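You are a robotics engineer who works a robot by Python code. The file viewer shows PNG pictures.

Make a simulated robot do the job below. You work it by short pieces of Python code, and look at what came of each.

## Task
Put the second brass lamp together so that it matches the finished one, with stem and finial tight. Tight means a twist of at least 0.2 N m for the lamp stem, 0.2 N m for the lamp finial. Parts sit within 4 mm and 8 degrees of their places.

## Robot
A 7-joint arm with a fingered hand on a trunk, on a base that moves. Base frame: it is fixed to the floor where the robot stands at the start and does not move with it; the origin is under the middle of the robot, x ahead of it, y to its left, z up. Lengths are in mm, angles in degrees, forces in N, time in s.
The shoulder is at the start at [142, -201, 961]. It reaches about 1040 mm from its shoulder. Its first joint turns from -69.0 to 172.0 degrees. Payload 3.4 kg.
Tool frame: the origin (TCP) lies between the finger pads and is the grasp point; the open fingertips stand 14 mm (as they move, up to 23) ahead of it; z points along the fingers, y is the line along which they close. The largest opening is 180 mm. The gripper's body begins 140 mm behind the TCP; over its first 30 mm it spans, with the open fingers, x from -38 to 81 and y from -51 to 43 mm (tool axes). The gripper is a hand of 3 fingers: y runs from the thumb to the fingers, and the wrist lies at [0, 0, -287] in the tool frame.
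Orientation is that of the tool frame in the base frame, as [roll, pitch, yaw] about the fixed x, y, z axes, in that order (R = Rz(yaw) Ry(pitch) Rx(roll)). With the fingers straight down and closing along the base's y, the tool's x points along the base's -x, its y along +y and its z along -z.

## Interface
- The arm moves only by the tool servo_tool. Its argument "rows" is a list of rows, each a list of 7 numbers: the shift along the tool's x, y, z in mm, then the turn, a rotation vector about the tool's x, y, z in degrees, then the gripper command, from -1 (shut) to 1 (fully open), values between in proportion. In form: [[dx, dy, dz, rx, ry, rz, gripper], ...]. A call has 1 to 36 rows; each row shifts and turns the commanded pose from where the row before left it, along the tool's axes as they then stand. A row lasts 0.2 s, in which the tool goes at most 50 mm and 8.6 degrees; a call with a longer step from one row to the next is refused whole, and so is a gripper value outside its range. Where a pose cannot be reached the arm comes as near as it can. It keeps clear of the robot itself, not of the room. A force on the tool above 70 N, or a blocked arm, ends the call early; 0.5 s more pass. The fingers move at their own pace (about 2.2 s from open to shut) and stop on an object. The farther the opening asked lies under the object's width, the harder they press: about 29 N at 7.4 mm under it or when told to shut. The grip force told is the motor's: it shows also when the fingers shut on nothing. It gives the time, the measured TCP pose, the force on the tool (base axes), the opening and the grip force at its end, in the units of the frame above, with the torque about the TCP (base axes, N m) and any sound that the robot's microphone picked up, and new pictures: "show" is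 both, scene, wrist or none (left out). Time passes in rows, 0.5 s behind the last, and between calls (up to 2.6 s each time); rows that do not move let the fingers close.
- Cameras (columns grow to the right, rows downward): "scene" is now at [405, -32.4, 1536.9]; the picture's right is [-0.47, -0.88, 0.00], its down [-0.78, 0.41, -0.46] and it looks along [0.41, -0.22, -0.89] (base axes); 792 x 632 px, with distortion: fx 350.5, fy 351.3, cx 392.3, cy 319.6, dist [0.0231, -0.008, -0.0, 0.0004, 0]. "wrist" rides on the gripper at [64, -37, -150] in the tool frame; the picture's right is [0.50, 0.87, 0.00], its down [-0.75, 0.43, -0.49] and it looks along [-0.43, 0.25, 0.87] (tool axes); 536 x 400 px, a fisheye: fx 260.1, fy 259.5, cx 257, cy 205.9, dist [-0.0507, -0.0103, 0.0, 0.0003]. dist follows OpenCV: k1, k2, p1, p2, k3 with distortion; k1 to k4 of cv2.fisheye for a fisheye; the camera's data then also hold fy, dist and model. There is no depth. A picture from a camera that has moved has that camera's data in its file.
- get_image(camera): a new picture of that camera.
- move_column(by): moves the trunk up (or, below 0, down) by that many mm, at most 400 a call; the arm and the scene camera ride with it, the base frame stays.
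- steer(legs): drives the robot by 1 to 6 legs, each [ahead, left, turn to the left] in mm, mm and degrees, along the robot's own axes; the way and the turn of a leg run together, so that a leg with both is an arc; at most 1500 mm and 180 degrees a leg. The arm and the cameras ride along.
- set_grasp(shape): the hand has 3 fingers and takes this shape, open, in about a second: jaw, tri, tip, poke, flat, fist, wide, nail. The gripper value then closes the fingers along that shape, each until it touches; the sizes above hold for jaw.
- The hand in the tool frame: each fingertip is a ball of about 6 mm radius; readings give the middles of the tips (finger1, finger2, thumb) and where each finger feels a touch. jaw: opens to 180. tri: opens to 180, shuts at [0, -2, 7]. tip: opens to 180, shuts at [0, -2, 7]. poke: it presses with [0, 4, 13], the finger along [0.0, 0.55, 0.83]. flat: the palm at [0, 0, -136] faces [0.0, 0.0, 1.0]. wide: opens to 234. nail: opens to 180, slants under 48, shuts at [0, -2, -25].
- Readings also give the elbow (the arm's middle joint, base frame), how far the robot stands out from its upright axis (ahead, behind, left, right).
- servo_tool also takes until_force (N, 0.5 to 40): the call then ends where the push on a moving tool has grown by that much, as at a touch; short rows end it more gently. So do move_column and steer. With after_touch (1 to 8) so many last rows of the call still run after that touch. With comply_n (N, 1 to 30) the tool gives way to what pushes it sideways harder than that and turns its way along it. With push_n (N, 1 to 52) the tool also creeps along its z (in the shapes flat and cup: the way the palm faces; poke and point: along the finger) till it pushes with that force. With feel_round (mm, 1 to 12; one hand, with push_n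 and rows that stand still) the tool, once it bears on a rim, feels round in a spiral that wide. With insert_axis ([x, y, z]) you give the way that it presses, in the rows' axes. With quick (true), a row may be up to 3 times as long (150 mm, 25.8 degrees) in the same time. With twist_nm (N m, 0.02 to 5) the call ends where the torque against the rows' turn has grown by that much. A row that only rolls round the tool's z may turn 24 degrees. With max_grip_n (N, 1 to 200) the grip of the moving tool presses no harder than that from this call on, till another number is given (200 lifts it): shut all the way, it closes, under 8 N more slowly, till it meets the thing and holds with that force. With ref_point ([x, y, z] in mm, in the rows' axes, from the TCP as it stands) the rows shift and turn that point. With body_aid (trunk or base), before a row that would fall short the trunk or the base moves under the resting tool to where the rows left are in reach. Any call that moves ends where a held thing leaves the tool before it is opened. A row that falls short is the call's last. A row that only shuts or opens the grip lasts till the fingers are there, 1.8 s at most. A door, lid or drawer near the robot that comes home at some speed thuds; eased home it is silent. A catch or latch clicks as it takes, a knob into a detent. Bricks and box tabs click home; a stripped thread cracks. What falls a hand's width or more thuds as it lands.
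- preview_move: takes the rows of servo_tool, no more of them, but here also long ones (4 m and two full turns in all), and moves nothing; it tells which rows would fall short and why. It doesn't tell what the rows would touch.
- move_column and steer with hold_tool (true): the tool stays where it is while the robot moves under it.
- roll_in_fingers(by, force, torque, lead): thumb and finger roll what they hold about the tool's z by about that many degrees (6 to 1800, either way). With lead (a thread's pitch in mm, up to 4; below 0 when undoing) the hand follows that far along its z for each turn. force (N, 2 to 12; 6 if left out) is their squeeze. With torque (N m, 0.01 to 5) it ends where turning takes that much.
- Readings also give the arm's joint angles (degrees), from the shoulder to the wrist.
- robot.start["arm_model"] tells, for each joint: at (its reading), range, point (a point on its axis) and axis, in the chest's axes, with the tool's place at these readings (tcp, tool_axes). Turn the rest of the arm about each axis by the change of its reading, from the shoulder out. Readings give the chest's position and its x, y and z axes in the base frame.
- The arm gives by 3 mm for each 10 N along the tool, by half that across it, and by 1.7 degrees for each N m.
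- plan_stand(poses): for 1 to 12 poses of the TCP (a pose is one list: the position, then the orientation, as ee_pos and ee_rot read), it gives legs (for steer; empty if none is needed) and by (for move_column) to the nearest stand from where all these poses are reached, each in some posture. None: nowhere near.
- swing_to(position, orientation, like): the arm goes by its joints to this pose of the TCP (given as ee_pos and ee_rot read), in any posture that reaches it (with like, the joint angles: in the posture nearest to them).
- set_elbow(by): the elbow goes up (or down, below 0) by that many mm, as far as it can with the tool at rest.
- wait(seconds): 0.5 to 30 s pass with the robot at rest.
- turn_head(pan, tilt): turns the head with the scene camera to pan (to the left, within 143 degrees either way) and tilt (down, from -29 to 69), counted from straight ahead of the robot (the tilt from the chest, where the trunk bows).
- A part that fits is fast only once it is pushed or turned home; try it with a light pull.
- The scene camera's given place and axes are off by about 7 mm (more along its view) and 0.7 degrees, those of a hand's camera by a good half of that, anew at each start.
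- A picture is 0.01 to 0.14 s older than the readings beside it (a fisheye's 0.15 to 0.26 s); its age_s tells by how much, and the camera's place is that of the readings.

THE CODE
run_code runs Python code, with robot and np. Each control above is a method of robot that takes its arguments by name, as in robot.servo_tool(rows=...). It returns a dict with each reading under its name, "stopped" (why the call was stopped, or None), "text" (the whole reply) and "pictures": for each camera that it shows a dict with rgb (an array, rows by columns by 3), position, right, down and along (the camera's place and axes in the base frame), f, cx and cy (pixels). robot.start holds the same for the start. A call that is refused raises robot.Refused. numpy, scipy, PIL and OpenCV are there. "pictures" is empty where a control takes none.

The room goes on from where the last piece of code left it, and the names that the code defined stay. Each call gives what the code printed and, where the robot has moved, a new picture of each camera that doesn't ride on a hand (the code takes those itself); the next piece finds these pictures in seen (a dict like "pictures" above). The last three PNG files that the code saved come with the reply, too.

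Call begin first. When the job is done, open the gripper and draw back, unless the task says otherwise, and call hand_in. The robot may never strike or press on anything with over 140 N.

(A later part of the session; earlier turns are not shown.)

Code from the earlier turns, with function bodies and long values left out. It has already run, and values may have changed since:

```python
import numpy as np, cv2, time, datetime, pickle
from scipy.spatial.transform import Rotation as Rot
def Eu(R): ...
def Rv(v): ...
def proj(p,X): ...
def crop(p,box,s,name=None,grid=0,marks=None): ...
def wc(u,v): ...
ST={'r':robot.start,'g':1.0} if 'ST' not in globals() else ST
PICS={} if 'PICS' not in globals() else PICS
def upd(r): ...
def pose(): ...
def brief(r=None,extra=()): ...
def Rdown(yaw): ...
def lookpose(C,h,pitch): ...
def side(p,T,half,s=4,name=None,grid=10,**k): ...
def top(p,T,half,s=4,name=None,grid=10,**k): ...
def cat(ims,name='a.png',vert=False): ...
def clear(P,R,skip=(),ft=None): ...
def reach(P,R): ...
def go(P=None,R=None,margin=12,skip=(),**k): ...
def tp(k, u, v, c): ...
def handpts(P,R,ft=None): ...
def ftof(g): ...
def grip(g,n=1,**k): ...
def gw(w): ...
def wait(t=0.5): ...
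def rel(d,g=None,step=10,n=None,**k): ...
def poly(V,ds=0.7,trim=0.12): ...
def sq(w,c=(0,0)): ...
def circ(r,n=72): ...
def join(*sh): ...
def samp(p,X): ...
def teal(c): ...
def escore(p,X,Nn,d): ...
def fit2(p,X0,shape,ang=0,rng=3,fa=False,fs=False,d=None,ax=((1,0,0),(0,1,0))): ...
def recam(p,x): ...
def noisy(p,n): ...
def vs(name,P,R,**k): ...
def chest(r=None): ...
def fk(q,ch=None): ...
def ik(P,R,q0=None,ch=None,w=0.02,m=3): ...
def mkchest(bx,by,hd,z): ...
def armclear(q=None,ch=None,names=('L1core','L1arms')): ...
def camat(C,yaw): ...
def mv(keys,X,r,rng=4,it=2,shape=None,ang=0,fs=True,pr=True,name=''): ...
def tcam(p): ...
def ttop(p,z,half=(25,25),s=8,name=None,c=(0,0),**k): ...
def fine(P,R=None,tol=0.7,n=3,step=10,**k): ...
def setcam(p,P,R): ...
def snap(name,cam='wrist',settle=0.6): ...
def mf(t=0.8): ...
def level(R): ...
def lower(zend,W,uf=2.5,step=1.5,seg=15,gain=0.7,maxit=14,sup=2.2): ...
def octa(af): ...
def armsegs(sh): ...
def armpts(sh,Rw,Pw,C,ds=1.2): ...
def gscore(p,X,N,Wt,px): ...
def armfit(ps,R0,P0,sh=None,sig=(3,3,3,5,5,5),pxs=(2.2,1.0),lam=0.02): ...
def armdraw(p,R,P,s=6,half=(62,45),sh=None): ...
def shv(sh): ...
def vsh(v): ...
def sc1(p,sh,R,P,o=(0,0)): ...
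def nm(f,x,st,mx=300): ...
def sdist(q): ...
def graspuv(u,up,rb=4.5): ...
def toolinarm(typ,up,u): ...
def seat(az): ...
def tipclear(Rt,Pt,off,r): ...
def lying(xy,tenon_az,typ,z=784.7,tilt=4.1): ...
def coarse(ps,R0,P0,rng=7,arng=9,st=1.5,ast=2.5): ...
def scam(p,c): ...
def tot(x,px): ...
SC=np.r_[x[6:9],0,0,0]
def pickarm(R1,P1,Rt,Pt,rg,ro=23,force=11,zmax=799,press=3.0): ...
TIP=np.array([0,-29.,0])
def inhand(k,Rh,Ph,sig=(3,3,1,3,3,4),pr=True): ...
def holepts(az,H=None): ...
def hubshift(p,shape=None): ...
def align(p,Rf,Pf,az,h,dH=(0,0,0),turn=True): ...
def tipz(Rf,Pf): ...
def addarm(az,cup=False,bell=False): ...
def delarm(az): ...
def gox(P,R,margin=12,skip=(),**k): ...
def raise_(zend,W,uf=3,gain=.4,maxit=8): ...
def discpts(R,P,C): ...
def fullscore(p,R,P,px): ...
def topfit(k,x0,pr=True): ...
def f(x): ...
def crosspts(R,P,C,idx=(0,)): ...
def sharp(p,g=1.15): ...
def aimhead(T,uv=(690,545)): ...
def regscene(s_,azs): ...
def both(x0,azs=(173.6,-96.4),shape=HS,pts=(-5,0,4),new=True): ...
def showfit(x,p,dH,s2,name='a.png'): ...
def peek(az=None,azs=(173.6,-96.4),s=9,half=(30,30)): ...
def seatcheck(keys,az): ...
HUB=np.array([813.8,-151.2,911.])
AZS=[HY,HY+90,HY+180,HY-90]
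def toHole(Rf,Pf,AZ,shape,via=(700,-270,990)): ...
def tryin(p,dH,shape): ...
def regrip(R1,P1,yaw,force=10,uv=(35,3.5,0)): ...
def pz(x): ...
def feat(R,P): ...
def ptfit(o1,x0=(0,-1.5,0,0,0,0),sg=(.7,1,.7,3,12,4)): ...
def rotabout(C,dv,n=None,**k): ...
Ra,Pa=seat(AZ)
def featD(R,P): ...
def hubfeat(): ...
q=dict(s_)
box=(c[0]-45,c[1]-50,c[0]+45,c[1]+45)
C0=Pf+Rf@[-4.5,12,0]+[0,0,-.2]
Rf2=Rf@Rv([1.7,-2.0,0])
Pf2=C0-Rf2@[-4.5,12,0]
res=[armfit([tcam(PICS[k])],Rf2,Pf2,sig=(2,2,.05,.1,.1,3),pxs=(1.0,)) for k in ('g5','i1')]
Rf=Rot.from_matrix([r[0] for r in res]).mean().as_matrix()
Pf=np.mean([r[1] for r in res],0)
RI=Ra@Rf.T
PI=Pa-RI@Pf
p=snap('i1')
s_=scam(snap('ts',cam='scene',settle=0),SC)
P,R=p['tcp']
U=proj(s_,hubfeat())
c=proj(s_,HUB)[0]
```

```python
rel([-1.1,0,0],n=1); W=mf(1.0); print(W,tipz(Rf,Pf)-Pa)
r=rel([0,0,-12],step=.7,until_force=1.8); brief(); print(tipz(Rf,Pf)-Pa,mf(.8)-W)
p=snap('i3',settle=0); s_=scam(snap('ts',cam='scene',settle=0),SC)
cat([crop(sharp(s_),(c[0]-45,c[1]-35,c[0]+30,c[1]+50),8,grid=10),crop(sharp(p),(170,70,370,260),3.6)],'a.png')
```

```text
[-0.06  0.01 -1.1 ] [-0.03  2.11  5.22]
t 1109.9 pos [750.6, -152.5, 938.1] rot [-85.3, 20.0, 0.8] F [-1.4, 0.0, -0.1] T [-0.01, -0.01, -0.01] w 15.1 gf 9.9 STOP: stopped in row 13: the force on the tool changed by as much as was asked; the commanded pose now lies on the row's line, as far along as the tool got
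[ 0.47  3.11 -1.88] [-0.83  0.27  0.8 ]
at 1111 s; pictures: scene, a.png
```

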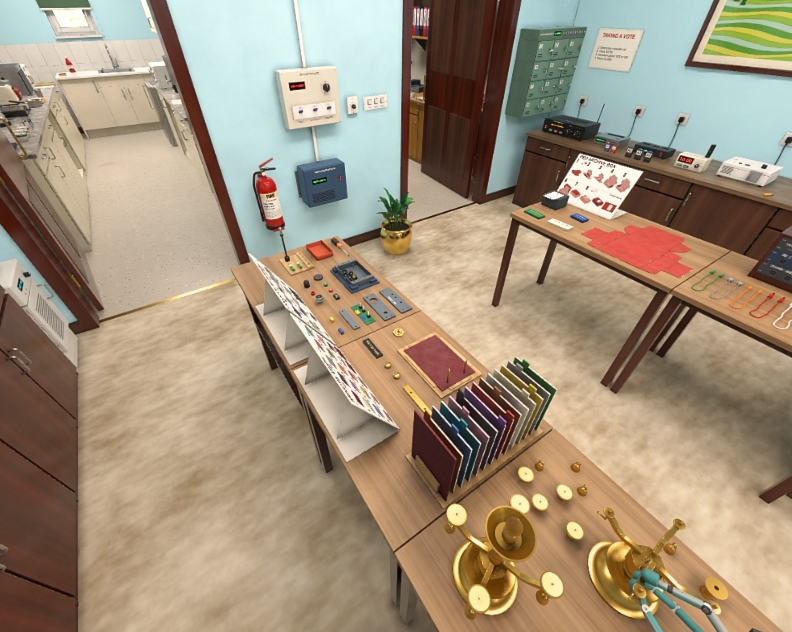

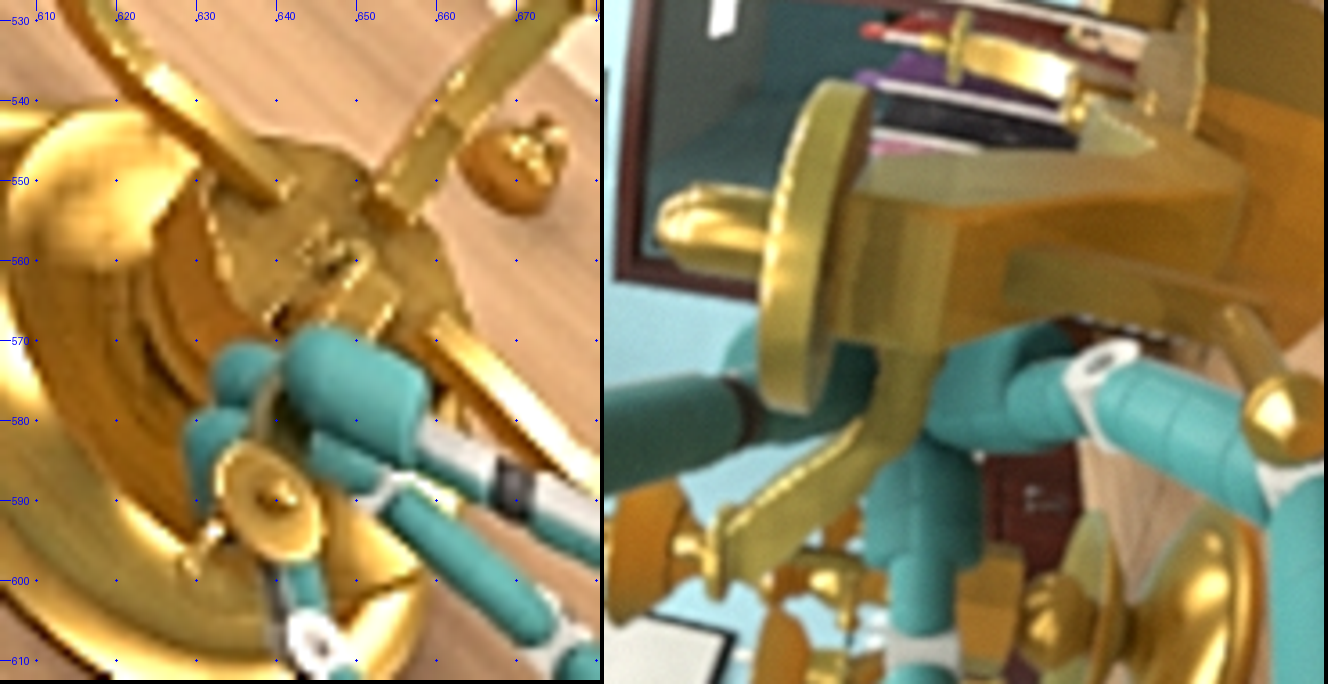

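```python
rel([-.7,.2,0],n=1)
print(lower(928,W,uf=2.0,step=.7,seg=4,gain=.5,maxit=5,sup=1.3)); print(tipz(Rf,Pf)-Pa)
p=snap('i4',settle=0); s_=scam(snap('ts',cam='scene',settle=0),SC); brief(extra=('fingertips','touch'))
cat([crop(sharp(s_),(c[0]-45,c[1]-35,c[0]+30,c[1]+50),8,grid=10),crop(sharp(p),(170,70,370,260),3.6,marks=featD(p['tcp'][1]@Rf,p['tcp'][0]+p['tcp'][1]@Pf))],'a.png')
```

```text
z 937.7 xy [ 748.9 -154.4] dF [-2.02  0.23  1.2 ] w 14.8 stop
  z 932.4 xy [ 747.2 -153.1] dF [-0.49  0.02  0.42] w 14.8 
  z 931.4 xy [ 748.  -154.1] dF [-1.18  0.53  1.08] w 14.7 stop
  z 929.3 xy [ 747.7 -152.4] dF [-0.25  0.49  1.96] w 14.6 stop
borne
[ -2.23   3.21 -10.54]
t 1121.3 pos [747.8, -152.4, 929.3] rot [-85.3, 19.8, 0.8] F [-0.5, -0.4, 0.7] T [0.02, -0.06, 0.01] w 14.6 gf 10.0   ('fingertips', [[6.4, 3.1, 5.5], [-5.0, 4.2, 6.4], [-0.2, -15.4, 7.4]]) ('touch', [[5.5, -1.2, 6.8], [-4.9, 1.2, 6.2], [0.1, -12.1, 7.6]])
at 1121 s; pictures: scene, a.png
```

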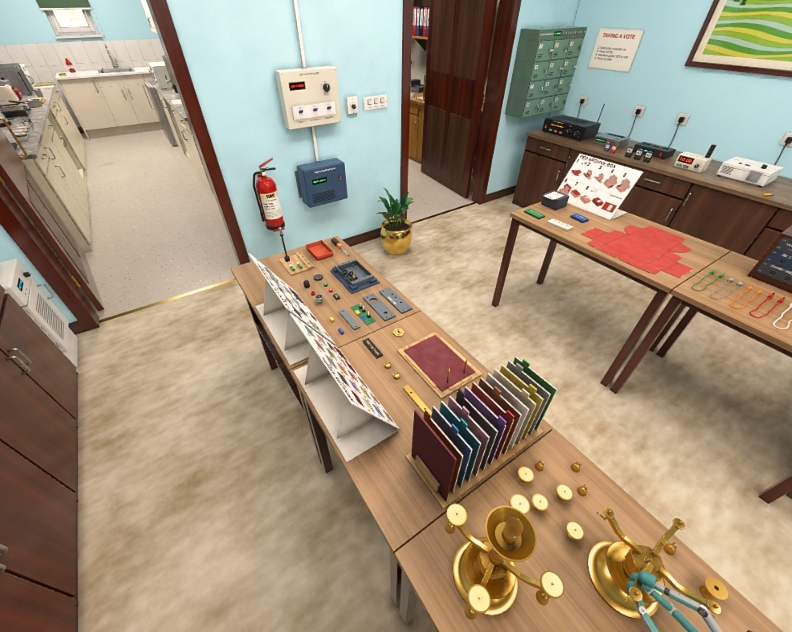

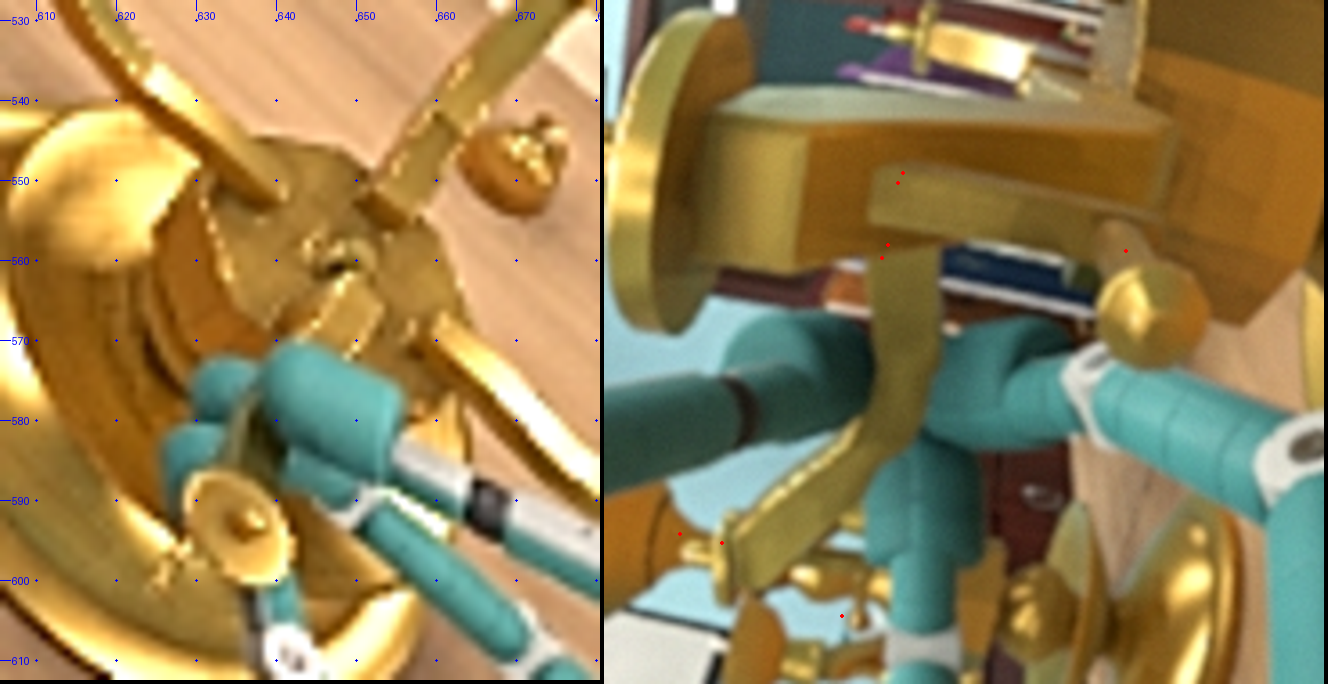

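```python
rotabout(Pa,[0,3.5,0]); print(mf(.6)-W); brief()
for i in range(6):
    r=rel([0,0,-4],step=.8,until_force=3); F=mf(.5)-W; print(pose()[0],F,bool(r['stopped']),ST['r']['width'],ST['r']['ft_torque'])
    if F[2]>2.2 or pose()[0][2]<913: break
    if np.hypot(*F[:2])>0.9: rel([*np.clip(F[:2]*.3,-.7,.7),0],n=1)
p=snap('i5',settle=0); s_=scam(snap('ts',cam='scene',settle=0),SC); brief(extra=('fingertips','touch'))
cat([crop(sharp(s_),(c[0]-45,c[1]-35,c[0]+30,c[1]+50),8,grid=10),crop(sharp(p),(170,70,370,260),3.6,marks=featD(p['tcp'][1]@Rf,p['tcp'][0]+p['tcp'][1]@Pf))],'a.png')
```

```text
[ 0.87  0.09 -0.28]
t 1123.1 pos [749.5, -154.3, 931.4] rot [-85.4, 23.6, 0.7] F [1.2, -0.1, -1.7] T [-0.02, -0.04, -0.03] w 14.6 gf 9.7  
[ 748.9 -153.8  928.7] [ 0.8   0.23 -0.38] False 14.6 [-0.03, 0.0, 0.0]
[ 748.7 -155.2  924.9] [0.8  0.26 0.45] False 14.6 [-0.02, 0.0, 0.01]
[ 748.2 -155.2  924.1] [0.12 0.04 0.81] True 14.8 [0.04, -0.03, 0.03]
[ 749.7 -154.5  921.2] [0.05 0.34 3.58] True 14.9 [0.02, 0.01, -0.02]
t 1130.8 pos [749.7, -154.5, 921.2] rot [-85.4, 23.4, 0.7] F [0.7, 0.3, 2.7] T [0.02, 0.01, -0.02] w 14.9 gf 10.0   ('fingertips', [[6.4, 3.1, 5.5], [-5.0, 4.2, 6.4], [-0.6, -17.0, 7.1]]) ('touch', [[5.3, -0.9, 6.5], [-4.7, -0.6, 5.6], [0.2, -12.4, 7.4]])
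at 1131 s; pictures: scene, a.png
```

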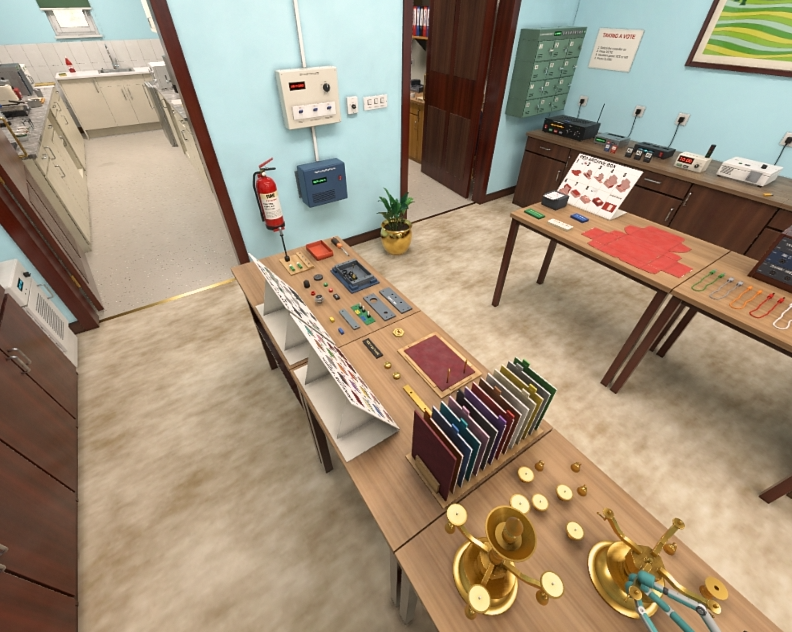

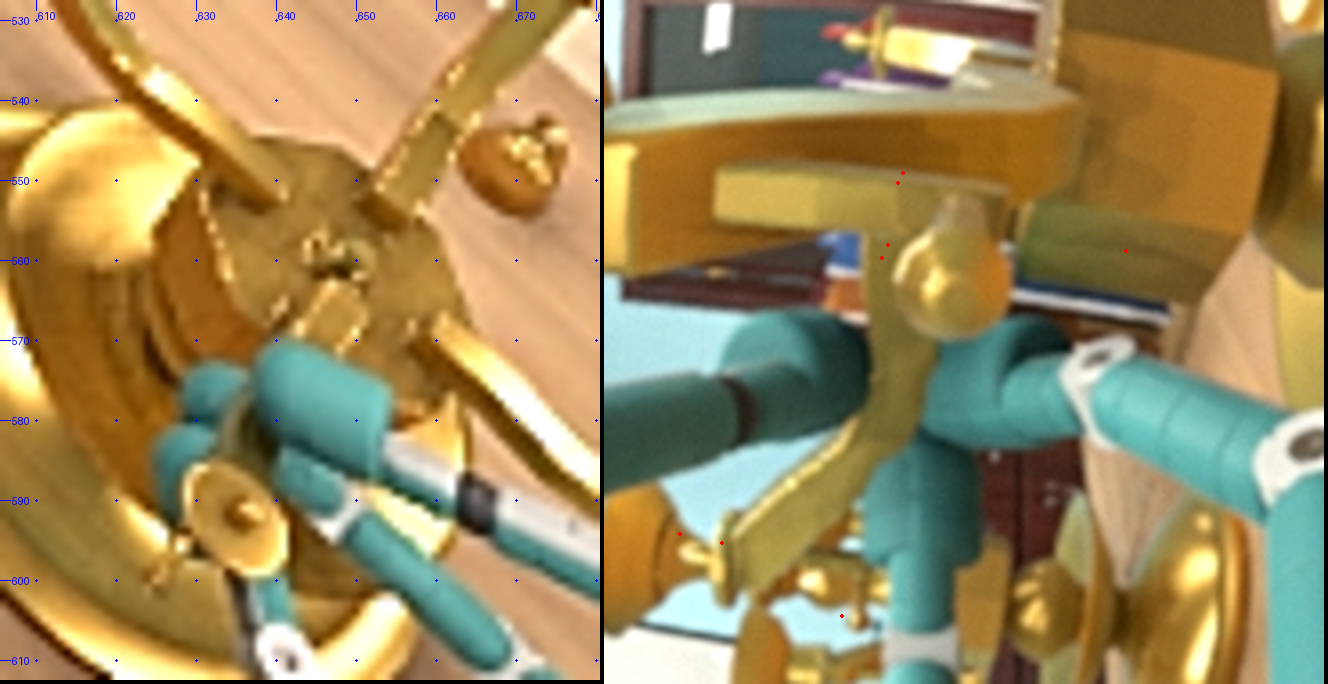

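```python
rel([0,0,1],n=1); rotabout(Pa,[0,1.2,0]); rel([.7,0,0],n=1); print(mf(.5)-W)
for i in range(6):
    r=rel([0,0,-4],step=.8,until_force=4.5); F=mf(.5)-W; print(pose()[0],F,bool(r['stopped']),ST['r']['width'],ST['r']['ft_torque'])
    if F[2]>3 or pose()[0][2]<911: break
    if np.hypot(*F[:2])>1.5: rel([*np.clip(F[:2]*.3,-.7,.7),0],n=1)
p=snap('i6',settle=0); s_=scam(snap('ts',cam='scene',settle=0),SC); brief(extra=('fingertips','touch'))
cat([crop(sharp(s_),(c[0]-45,c[1]-35,c[0]+30,c[1]+50),8,grid=10),crop(sharp(p),(170,70,370,260),3.6,marks=featD(p['tcp'][1]@Rf,p['tcp'][0]+p['tcp'][1]@Pf))],'a.png')
```

```text
[ 0.05  0.16 -0.2 ]
[ 749.1 -154.1  920.1] [0.44 0.19 0.12] False 14.9 [-0.02, 0.02, -0.03]
[ 749.3 -156.1  917.3] [ 0.39  0.17 -0.44] False 14.9 [-0.01, 0.0, -0.02]
[ 750.2 -155.9  913.6] [ 0.04  0.49 -0.44] False 14.9 [-0.01, 0.02, 0.03]
[ 749.8 -154.9  911.6] [-0.44  0.75  4.26] False 14.9 [0.01, -0.01, 0.03]
t 1140.7 pos [749.8, -154.9, 911.6] rot [-85.4, 24.3, 0.8] F [-1.1, 0.4, 4.3] T [0.01, -0.01, 0.03] w 14.9 gf 10.2   ('fingertips', [[6.4, 3.1, 5.5], [-5.0, 4.2, 6.4], [0.3, -15.7, 6.9]]) ('touch', [[6.5, -1.0, 6.4], [-4.9, 0.2, 5.8], [-0.6, -12.4, 7.0]])
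at 1141 s; pictures: scene, a.png
```

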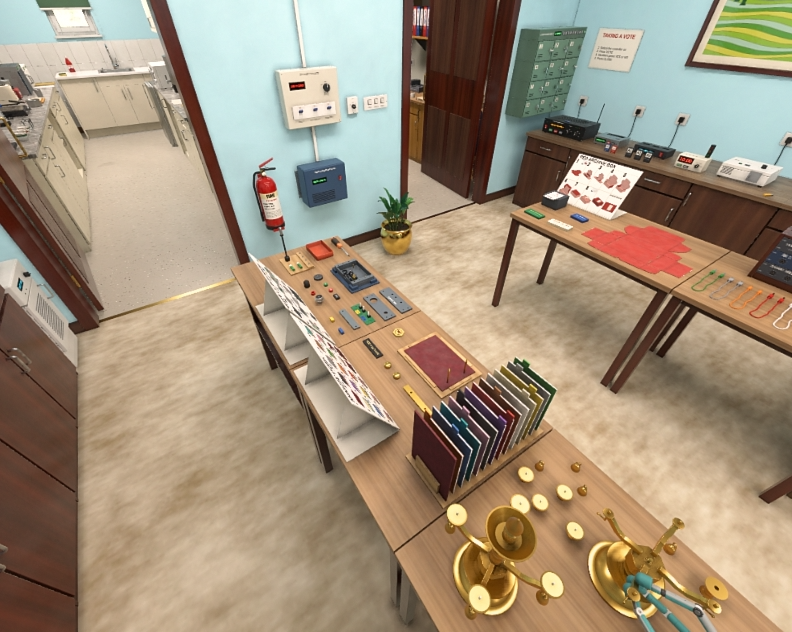

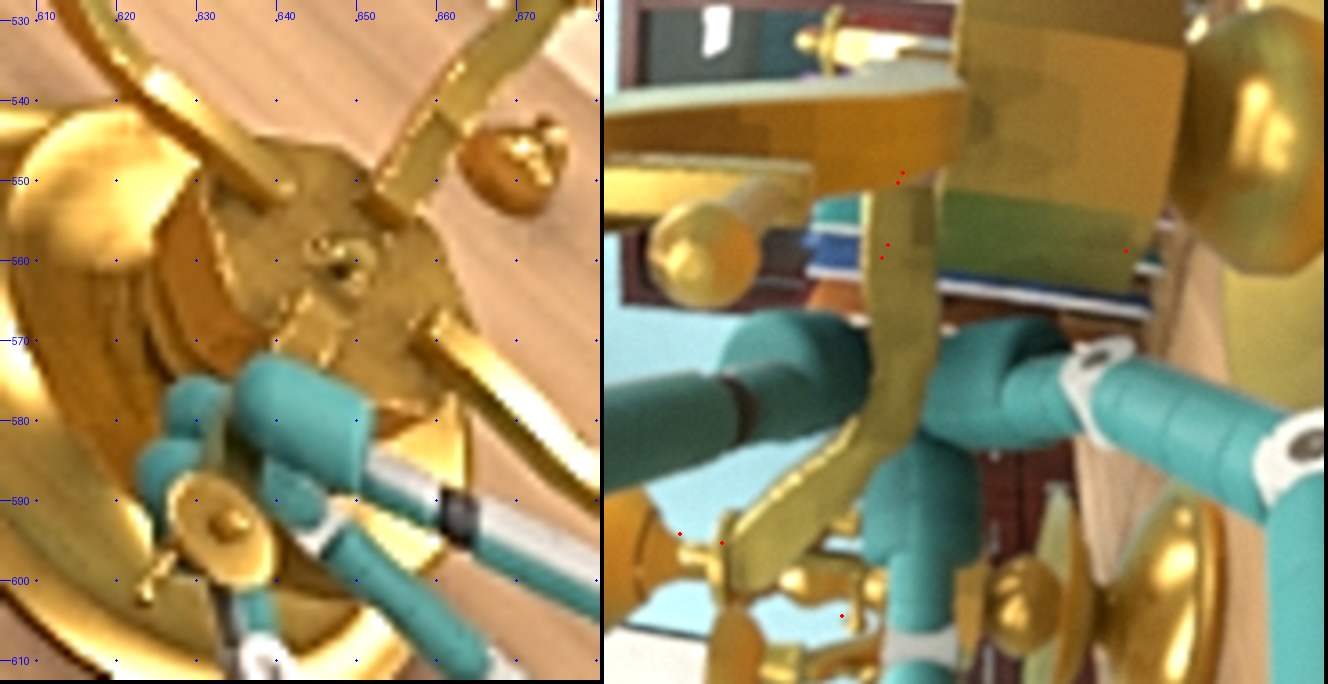

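```python
rel([0,0,.9],n=1); grip(gw(25),3); brief(extra=('touch','fingertips'))
r=rel([0,-25,0],step=2.5,until_force=2.5); brief()
addarm(176.9)
P,R=pose(); print(clear(P+[-20,-45,10],R))
go(P+[-20,-45,10],R,step=10,quiet=True,margin=3)
go([660,-270,1020],R,step=25,quiet=True,margin=8)
go([615,-280,1020],R,step=25,quiet=True,margin=8)
upd(robot.turn_head(pan=-27.8,tilt=62))
gox([640,-250,1030],Rdown(60)); brief(extra=('joint angles','elbow'))
```

```text
t 1142.8 pos [749.9, -155.1, 911.4] rot [-85.6, 24.4, 0.6] F [0.3, 0.3, -0.9] T [0.01, 0.02, -0.01] w 25.8 gf 0.1   ('touch', None) ('fingertips', [[16.0, 9.4, 6.8], [-14.8, 9.3, 7.0], [-0.1, -19.5, 7.5]])
t 1145.3 pos [748.2, -181.0, 910.8] rot [-85.5, 24.4, 0.6] F [-0.1, -0.7, 0.0] T [-0.01, 0.03, 0.01] w 26.2 gf 0.0  
(9.6, 'arm177_8')
t 1155.8 pos [641.0, -250.8, 1029.3] rot [-180.0, -0.3, 59.8] F [-0.3, 0.3, 0.1] T [0.0, -0.03, -0.02] w 26.2 gf 0.2   ('joint angles', [103.5, 54.4, -71.1, 120.4, 106.5, -108.7, 99.7]) ('elbow', [428.4, -526.3, 1193.3])
at 1156 s; pictures: scene
```

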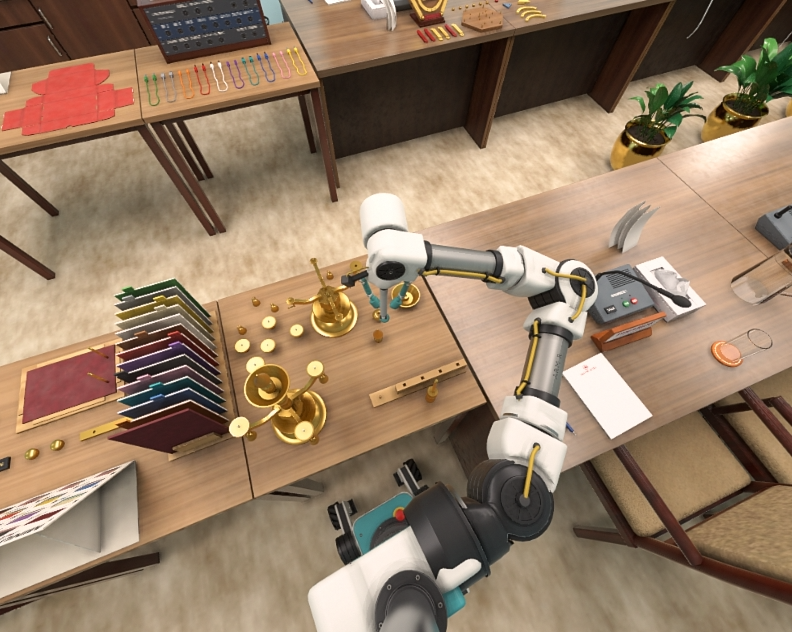

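```python
vs('c0',[760,-200,1030],Rdown(60),g=gw(140))
vs('c1',[830,-230,1030],Rdown(60))
vs('c2',[800,-130,1030],Rdown(60))
vs('c3',[870,-130,1030],Rdown(30))
vs('c4',[790,-170,1030],Rdown(-10))
brief(extra=('joint angles',))
DISC={}
for a in AZS: DISC[a]=seatcheck(['c0','c1','c2','c3','c4'],a)
cat([crop(PICS[k],(20,0,516,330),1.5) for k in ('c2','c3')],'a.png',vert=True)
```

```text
t 1166.1 pos [789.4, -169.1, 1029.7] rot [-179.9, 0.3, -10.2] F [0.3, 0.3, 0.0] T [0.04, 0.02, 0.01] w 139.5 gf 0.1   ('joint angles', [110.6, 31.6, -85.2, 86.9, 101.6, -102.7, 157.6])
-3.1 disc [ 914.5  -154.35  949.59] off [ 0.23  1.79 -2.3 ]
86.9 disc [818.19 -48.62 951.96] off [ 2.16  4.16 -1.16]
176.9 disc [ 711.24 -146.85  947.3 ] off [ 2.14 -0.5  -1.2 ]
-93.1 disc [ 809.92 -253.72  944.29] off [ 2.08 -3.51 -1.67]
at 1166 s; pictures: scene, a.png
```

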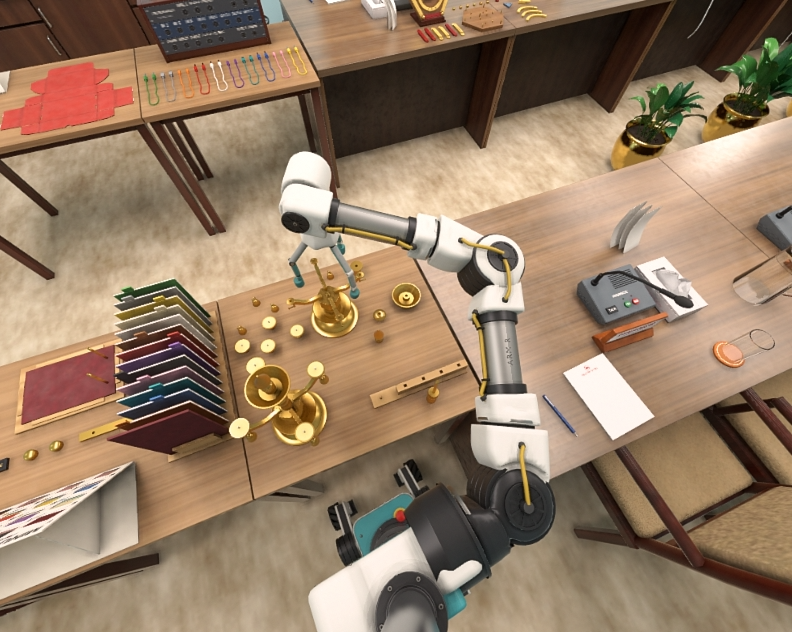

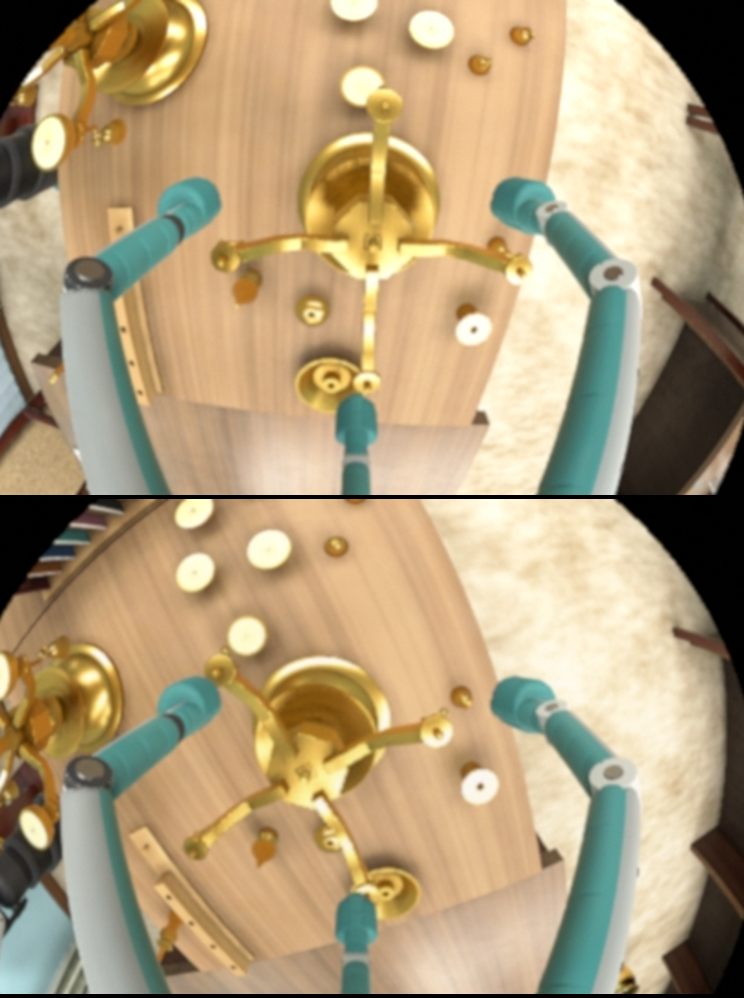

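```python
go([720,-260,1030],Rdown(60),quiet=True)
upd(robot.steer(legs=[[-130,0,0]])); upd(robot.move_column(by=120)); brief(extra=('robot x, y, heading','chest position'))
P,R=lookpose([520,-420,930],118,35); print(P,Eu(R),clear(P,R),reach(P,R))
P,R=lookpose([440,-440,950],87,45); print(P,Eu(R),clear(P,R),reach(P,R))
print([k for k in PICS])
```

```text
t 1173.0 pos [588.5, -261.3, 1149.5] rot [179.6, -0.1, 59.8] F [0.1, 0.1, 0.3] T [0.01, -0.01, -0.03] w 139.5 gf 0.0   ('robot x, y, heading', [-4.1, -29.1, 0.4]) ('chest position', [8.3, -36.3, 1270.9])
[ 458.5  -303.91  826.52] [166.54  21.91 -94.75] (-8.7, 'stemrod') (False, 'would fall short: row 16, 17, 18, 19, 20 (row 16: joint 3, 7 at its end (1 is at the shoulder); short by 5.0 mm and 2.0 degrees; another posture of the arm reaches the last pose; with body_aid the robot looks for a place from which the rows are in reach)')
[ 446.03 -328.76  825.28] [ 172.08   13.41 -124.07] (-10.5, 'stemrod') (True, 'every row is in reach')
['S0', 'W0', 'S1', 'w1', 'w2', 'S2', 'w3', 'w4', 'w5', 'v1', 'v2', 'v3', 'v4', 'v5', 'v6', 'v7', 'v8', 'v9', 'f-0.6', 'f-1', 'n-0.8', 'hs', 'touch', 'c1', 'c2', 'c3', 'c4', 'c5', 'c6', 'c7', 'c8', 'c9', 'sfloor', 'd1', 'p1', 'p2', 'p3', 'q1', 'q2', 'q3', 't', 'pan_on', 'ts', 'a1', 'a2', 'a3', 'h1', 'e1', 'e2', 'e3', 'g0', 'g1', 'g2', 's1', 's2', 's3', 's4', 's5', 's6', 'g3', 'i1', 'i2', 'i3', 'i4', 'i5', 'i6', 'i0', 'i7', 'i8', 'c0', 'd0', 'g4', 'g5', 'ts1', 'i1a']
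at 1173 s; pictures: scene
```

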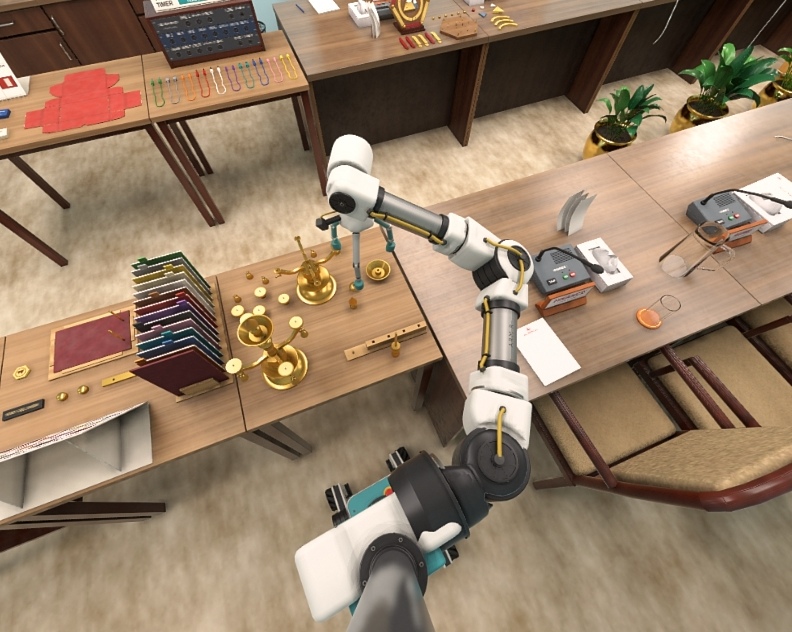

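```python
def views(T,maxd=450,maxel=60,n=5):
    T=np.array(T,float); L=[]
    for k,p in PICS.items():
        v=T-p['position']; d=np.linalg.norm(v)
        if v@p['along']<.3*d: continue
        u=proj(p,T)[0]; h,w=p['rgb'].shape[:2]
        el=np.degrees(np.arcsin(-v[2]/d))
        if 15<u[0]<w-15 and 15<u[1]<h-15 and d<maxd and el<maxel and (w>600 or np.hypot(u[0]-257,u[1]-206)<240): L.append((round(d/np.cos(np.radians(el))),k,round(d),round(el)))
    return sorted(L)[:n]
L=views([448,-287,830],n=8); print(L)
cat([side(sharp(PICS[k]),[448,-287,860],(28,95),4.5) for _,k,_,_ in L[:6]],'a.png')
```

```text
[(228, 'g1', 161, 45), (233, 'g0', 162, 46), (265, 't', 205, 39), (268, 'g2', 174, 49), (346, 'e1', 240, 46), (391, 'g4', 324, 34), (410, 'c9', 303, 42), (414, 'e3', 302, 43)]
at 1173 s; pictures: a.png
```

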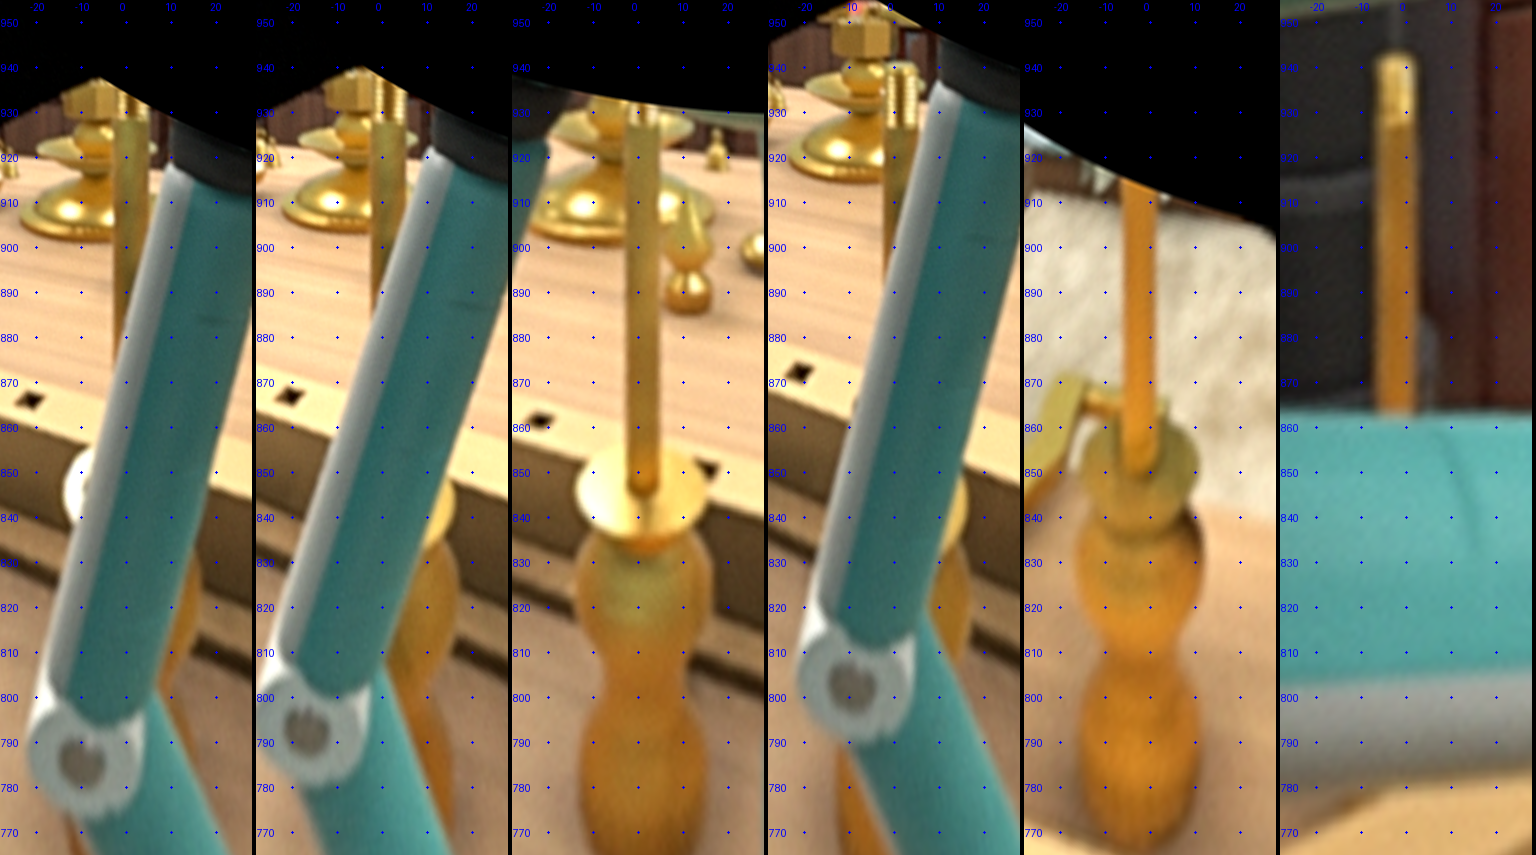

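```python
L=views([569,59,960],maxd=520,maxel=35,n=12); print(L)
cat([side(sharp(PICS[k]),[569,59,1005],(32,125),3.6) for _,k,_,_ in L[:7]],'a.png')
```

```text
[(330, 'w4', 330, 0), (341, 'w5', 339, 7), (400, 'w3', 379, 19), (432, 'p3', 406, 20), (433, 'v2', 399, 23), (436, 'v8', 417, 17), (445, 'i1a', 445, 0), (447, 'i3', 447, -3), (447, 'i4', 446, -4), (448, 'i1', 448, -2), (450, 'i5', 448, -5), (453, 'i6', 450, -7)]
at 1173 s; pictures: a.png
```

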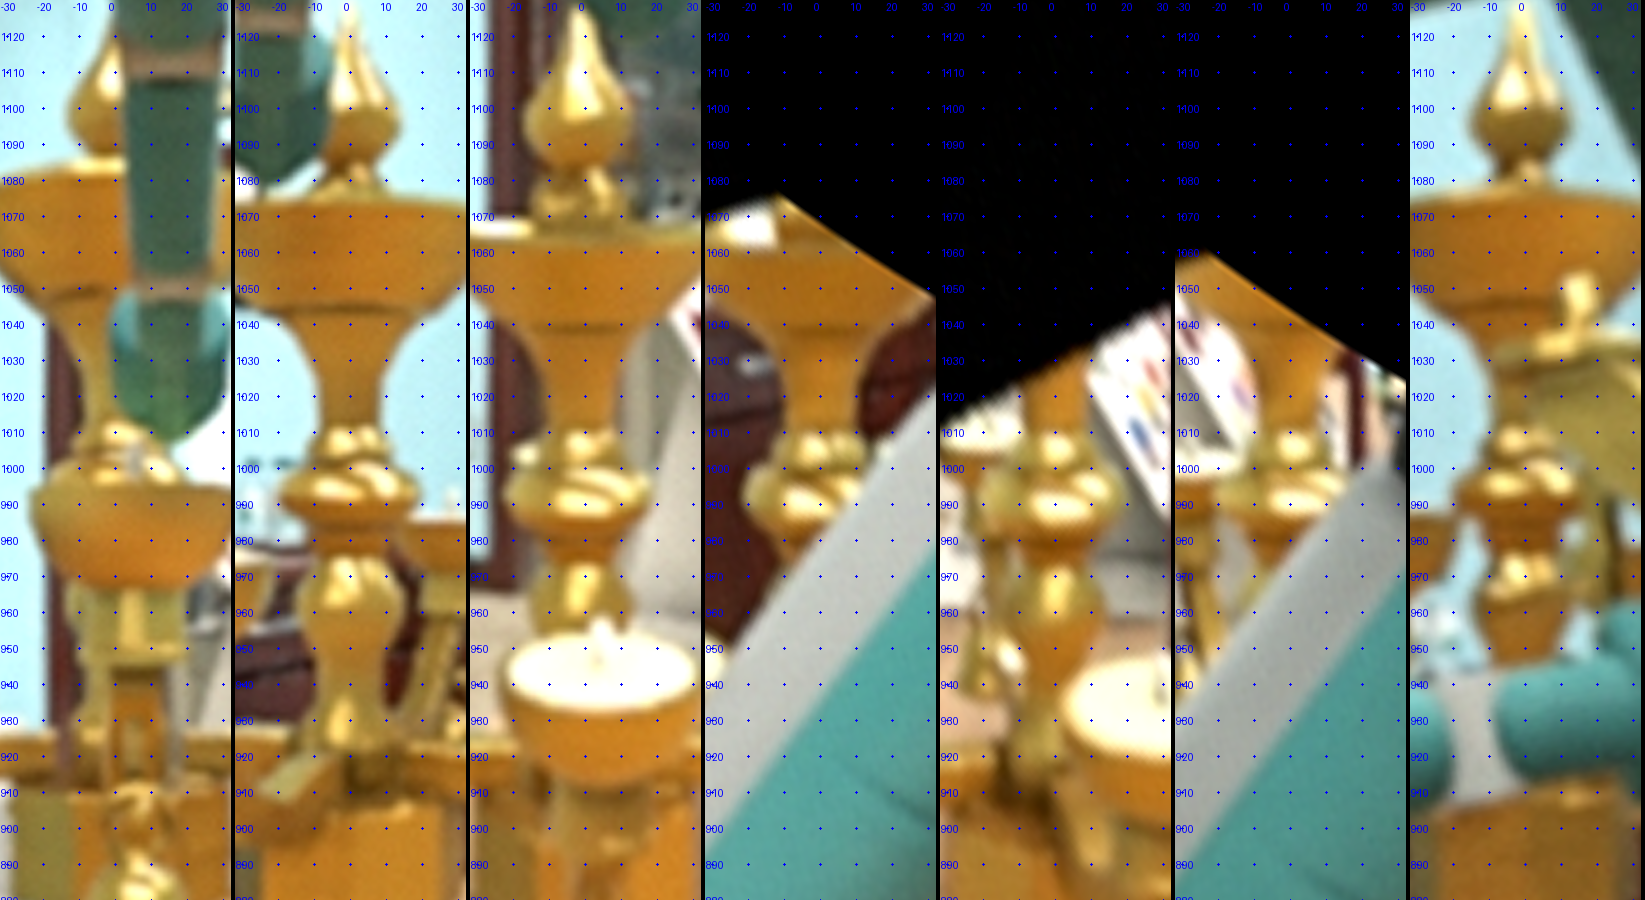

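```python
Rs=Rdown(90)
vs('s1',[490,-330,985],Rs,g=gw(60))
vs('s2',[448,-287,975],Rs)
vs('s3',[465,-270,975],Rdown(140))
X=mv(['s1','s2','s3'],[448,-287,849],14,rng=5,name='flange')
cat([top(sharp(PICS[k]),X,(30,30),6,marks=X+np.c_[circ(14,24)[0],np.zeros(24)]) for k in ('s1','s2','s3')],'a.png')
brief(extra=('joint angles',))
```

```text
flange [ 445.04 -288.82  849.73] err [0.2, 0.5, 0.4] r [14.1, 14.1, 13.9]
t 1180.4 pos [467.1, -270.6, 977.3] rot [180.0, 0.3, 140.2] F [-0.1, -0.1, -0.8] T [0.02, 0.01, -0.02] w 59.7 gf 0.2   ('joint angles', [80.3, 61.3, -79.9, 129.2, 85.8, -94.0, 17.3])
at 1180 s; pictures: scene, a.png
```

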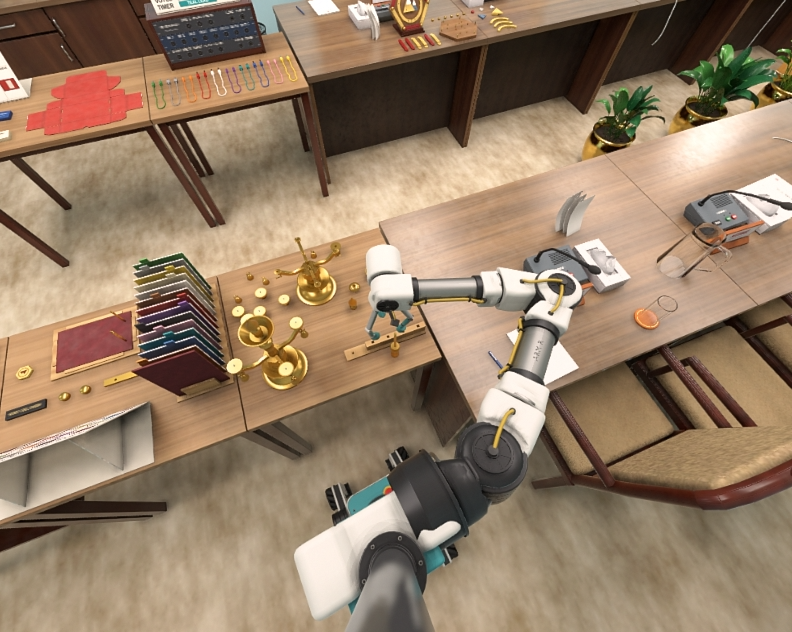

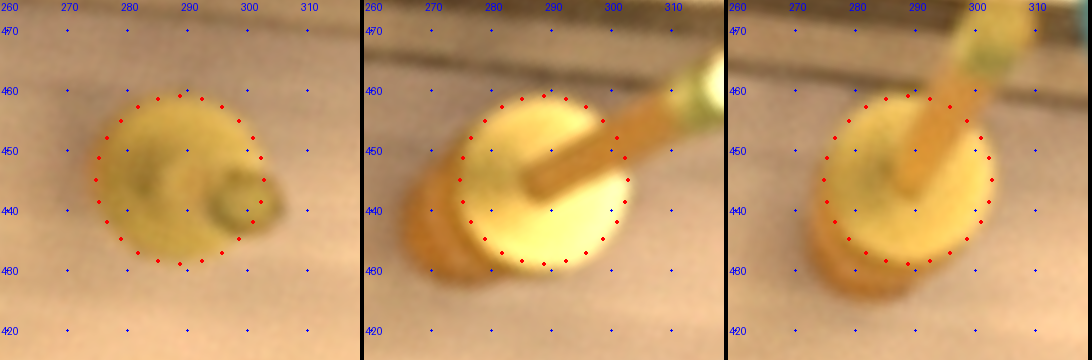

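```python
ST0=np.array([445.0,-288.8,849.7]); SK=('stem','stemrod')
go([*ST0[:2],975],Rs,quiet=True,g=gw(50)); print(reach([*ST0[:2],818],Rs),clear([*ST0[:2],818],Rs,SK))
go([*ST0[:2],900],Rs,quiet=True,skip=SK,step=12)
level(Rs)
go([*ST0[:2],872],Rs,quiet=True,skip=SK,step=8)
p=snap('t'); P,R=p['tcp']; X1=fit2(p,ST0,circ(14),rng=3)[0]; print(X1,P,Eu(R),R.T@(X1-P))
crop(p,(150,80,370,330),3.2,'a.png',marks=np.vstack([X1+np.c_[circ(14,24)[0],np.zeros(24)],[[*X1[:2],z] for z in range(850,945,10)]]))
```

```text
(True, 'every row is in reach') (5.6, 'rack13')
[ 444.73 -288.6   849.7 ] [ 445.71 -288.47  872.14] [-179.83   -0.04   90.08] [-0.15 -0.91 22.44]
at 1187 s; pictures: scene, a.png
```

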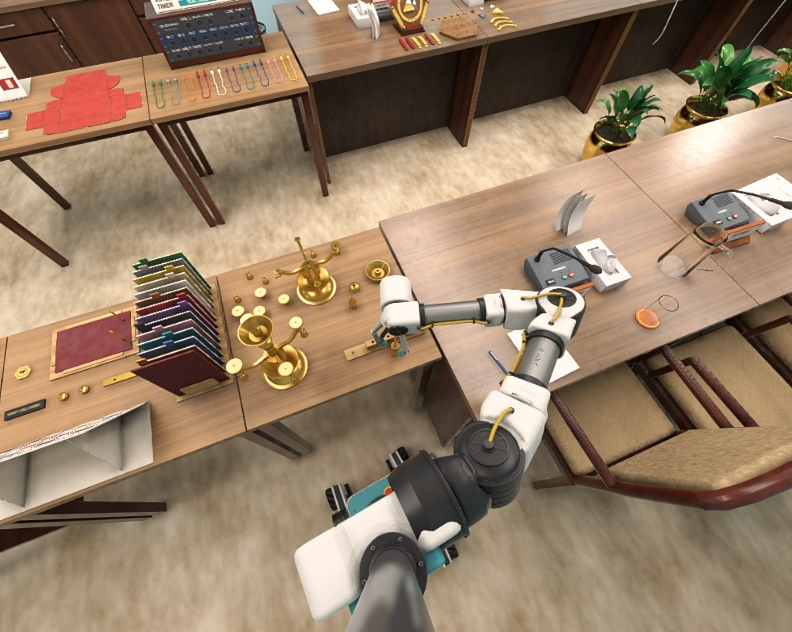

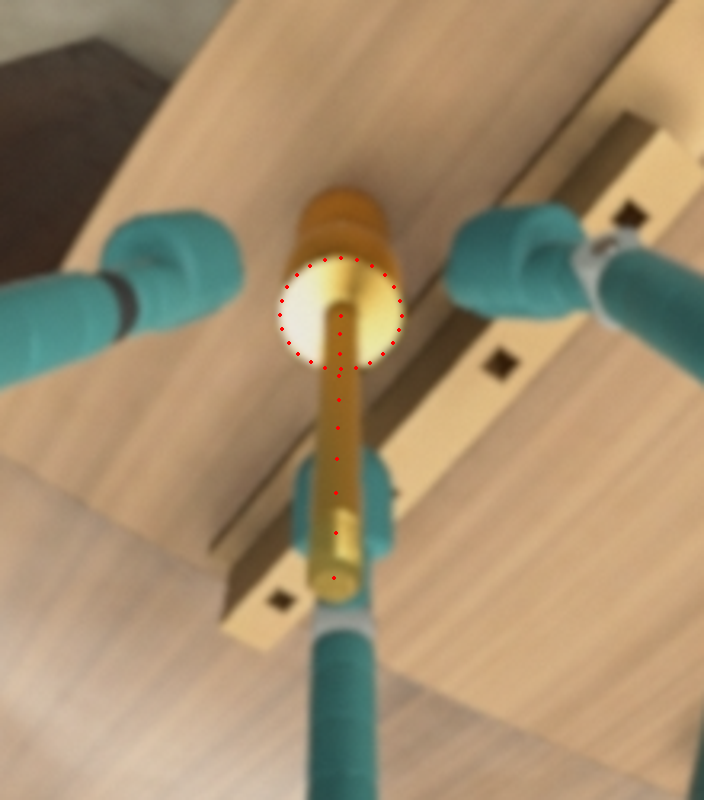

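```python
rel([-.9,-.1,0],n=1,g=gw(40)); grip(gw(40),1)
P,R=pose(); r=rel([0,0,818.5-872.1],step=4,until_force=2.2); brief(extra=('touch',))
p=snap('g0'); P,R=p['tcp']; X1=fit2(p,[444.8,-288.7,849.7],circ(14),rng=3)[0]; print(X1,P,R.T@(X1-P))
crop(p,(150,80,370,400),2.5,'a.png',marks=np.vstack([X1+np.c_[circ(14,24)[0],np.zeros(24)],[[*X1[:2],z] for z in range(850,945,10)]]))
```

```text
t 1191.2 pos [444.0, -289.2, 818.2] rot [-179.9, -0.1, 90.1] F [0.2, 0.3, 0.4] T [0.03, 0.0, 0.01] w 40.7 gf 0.1   ('touch', None)
[ 443.95 -288.81  849.7 ] [ 443.93 -289.59  817.98] [  0.79  -0.05 -31.72]
at 1192 s; pictures: scene, a.png
```

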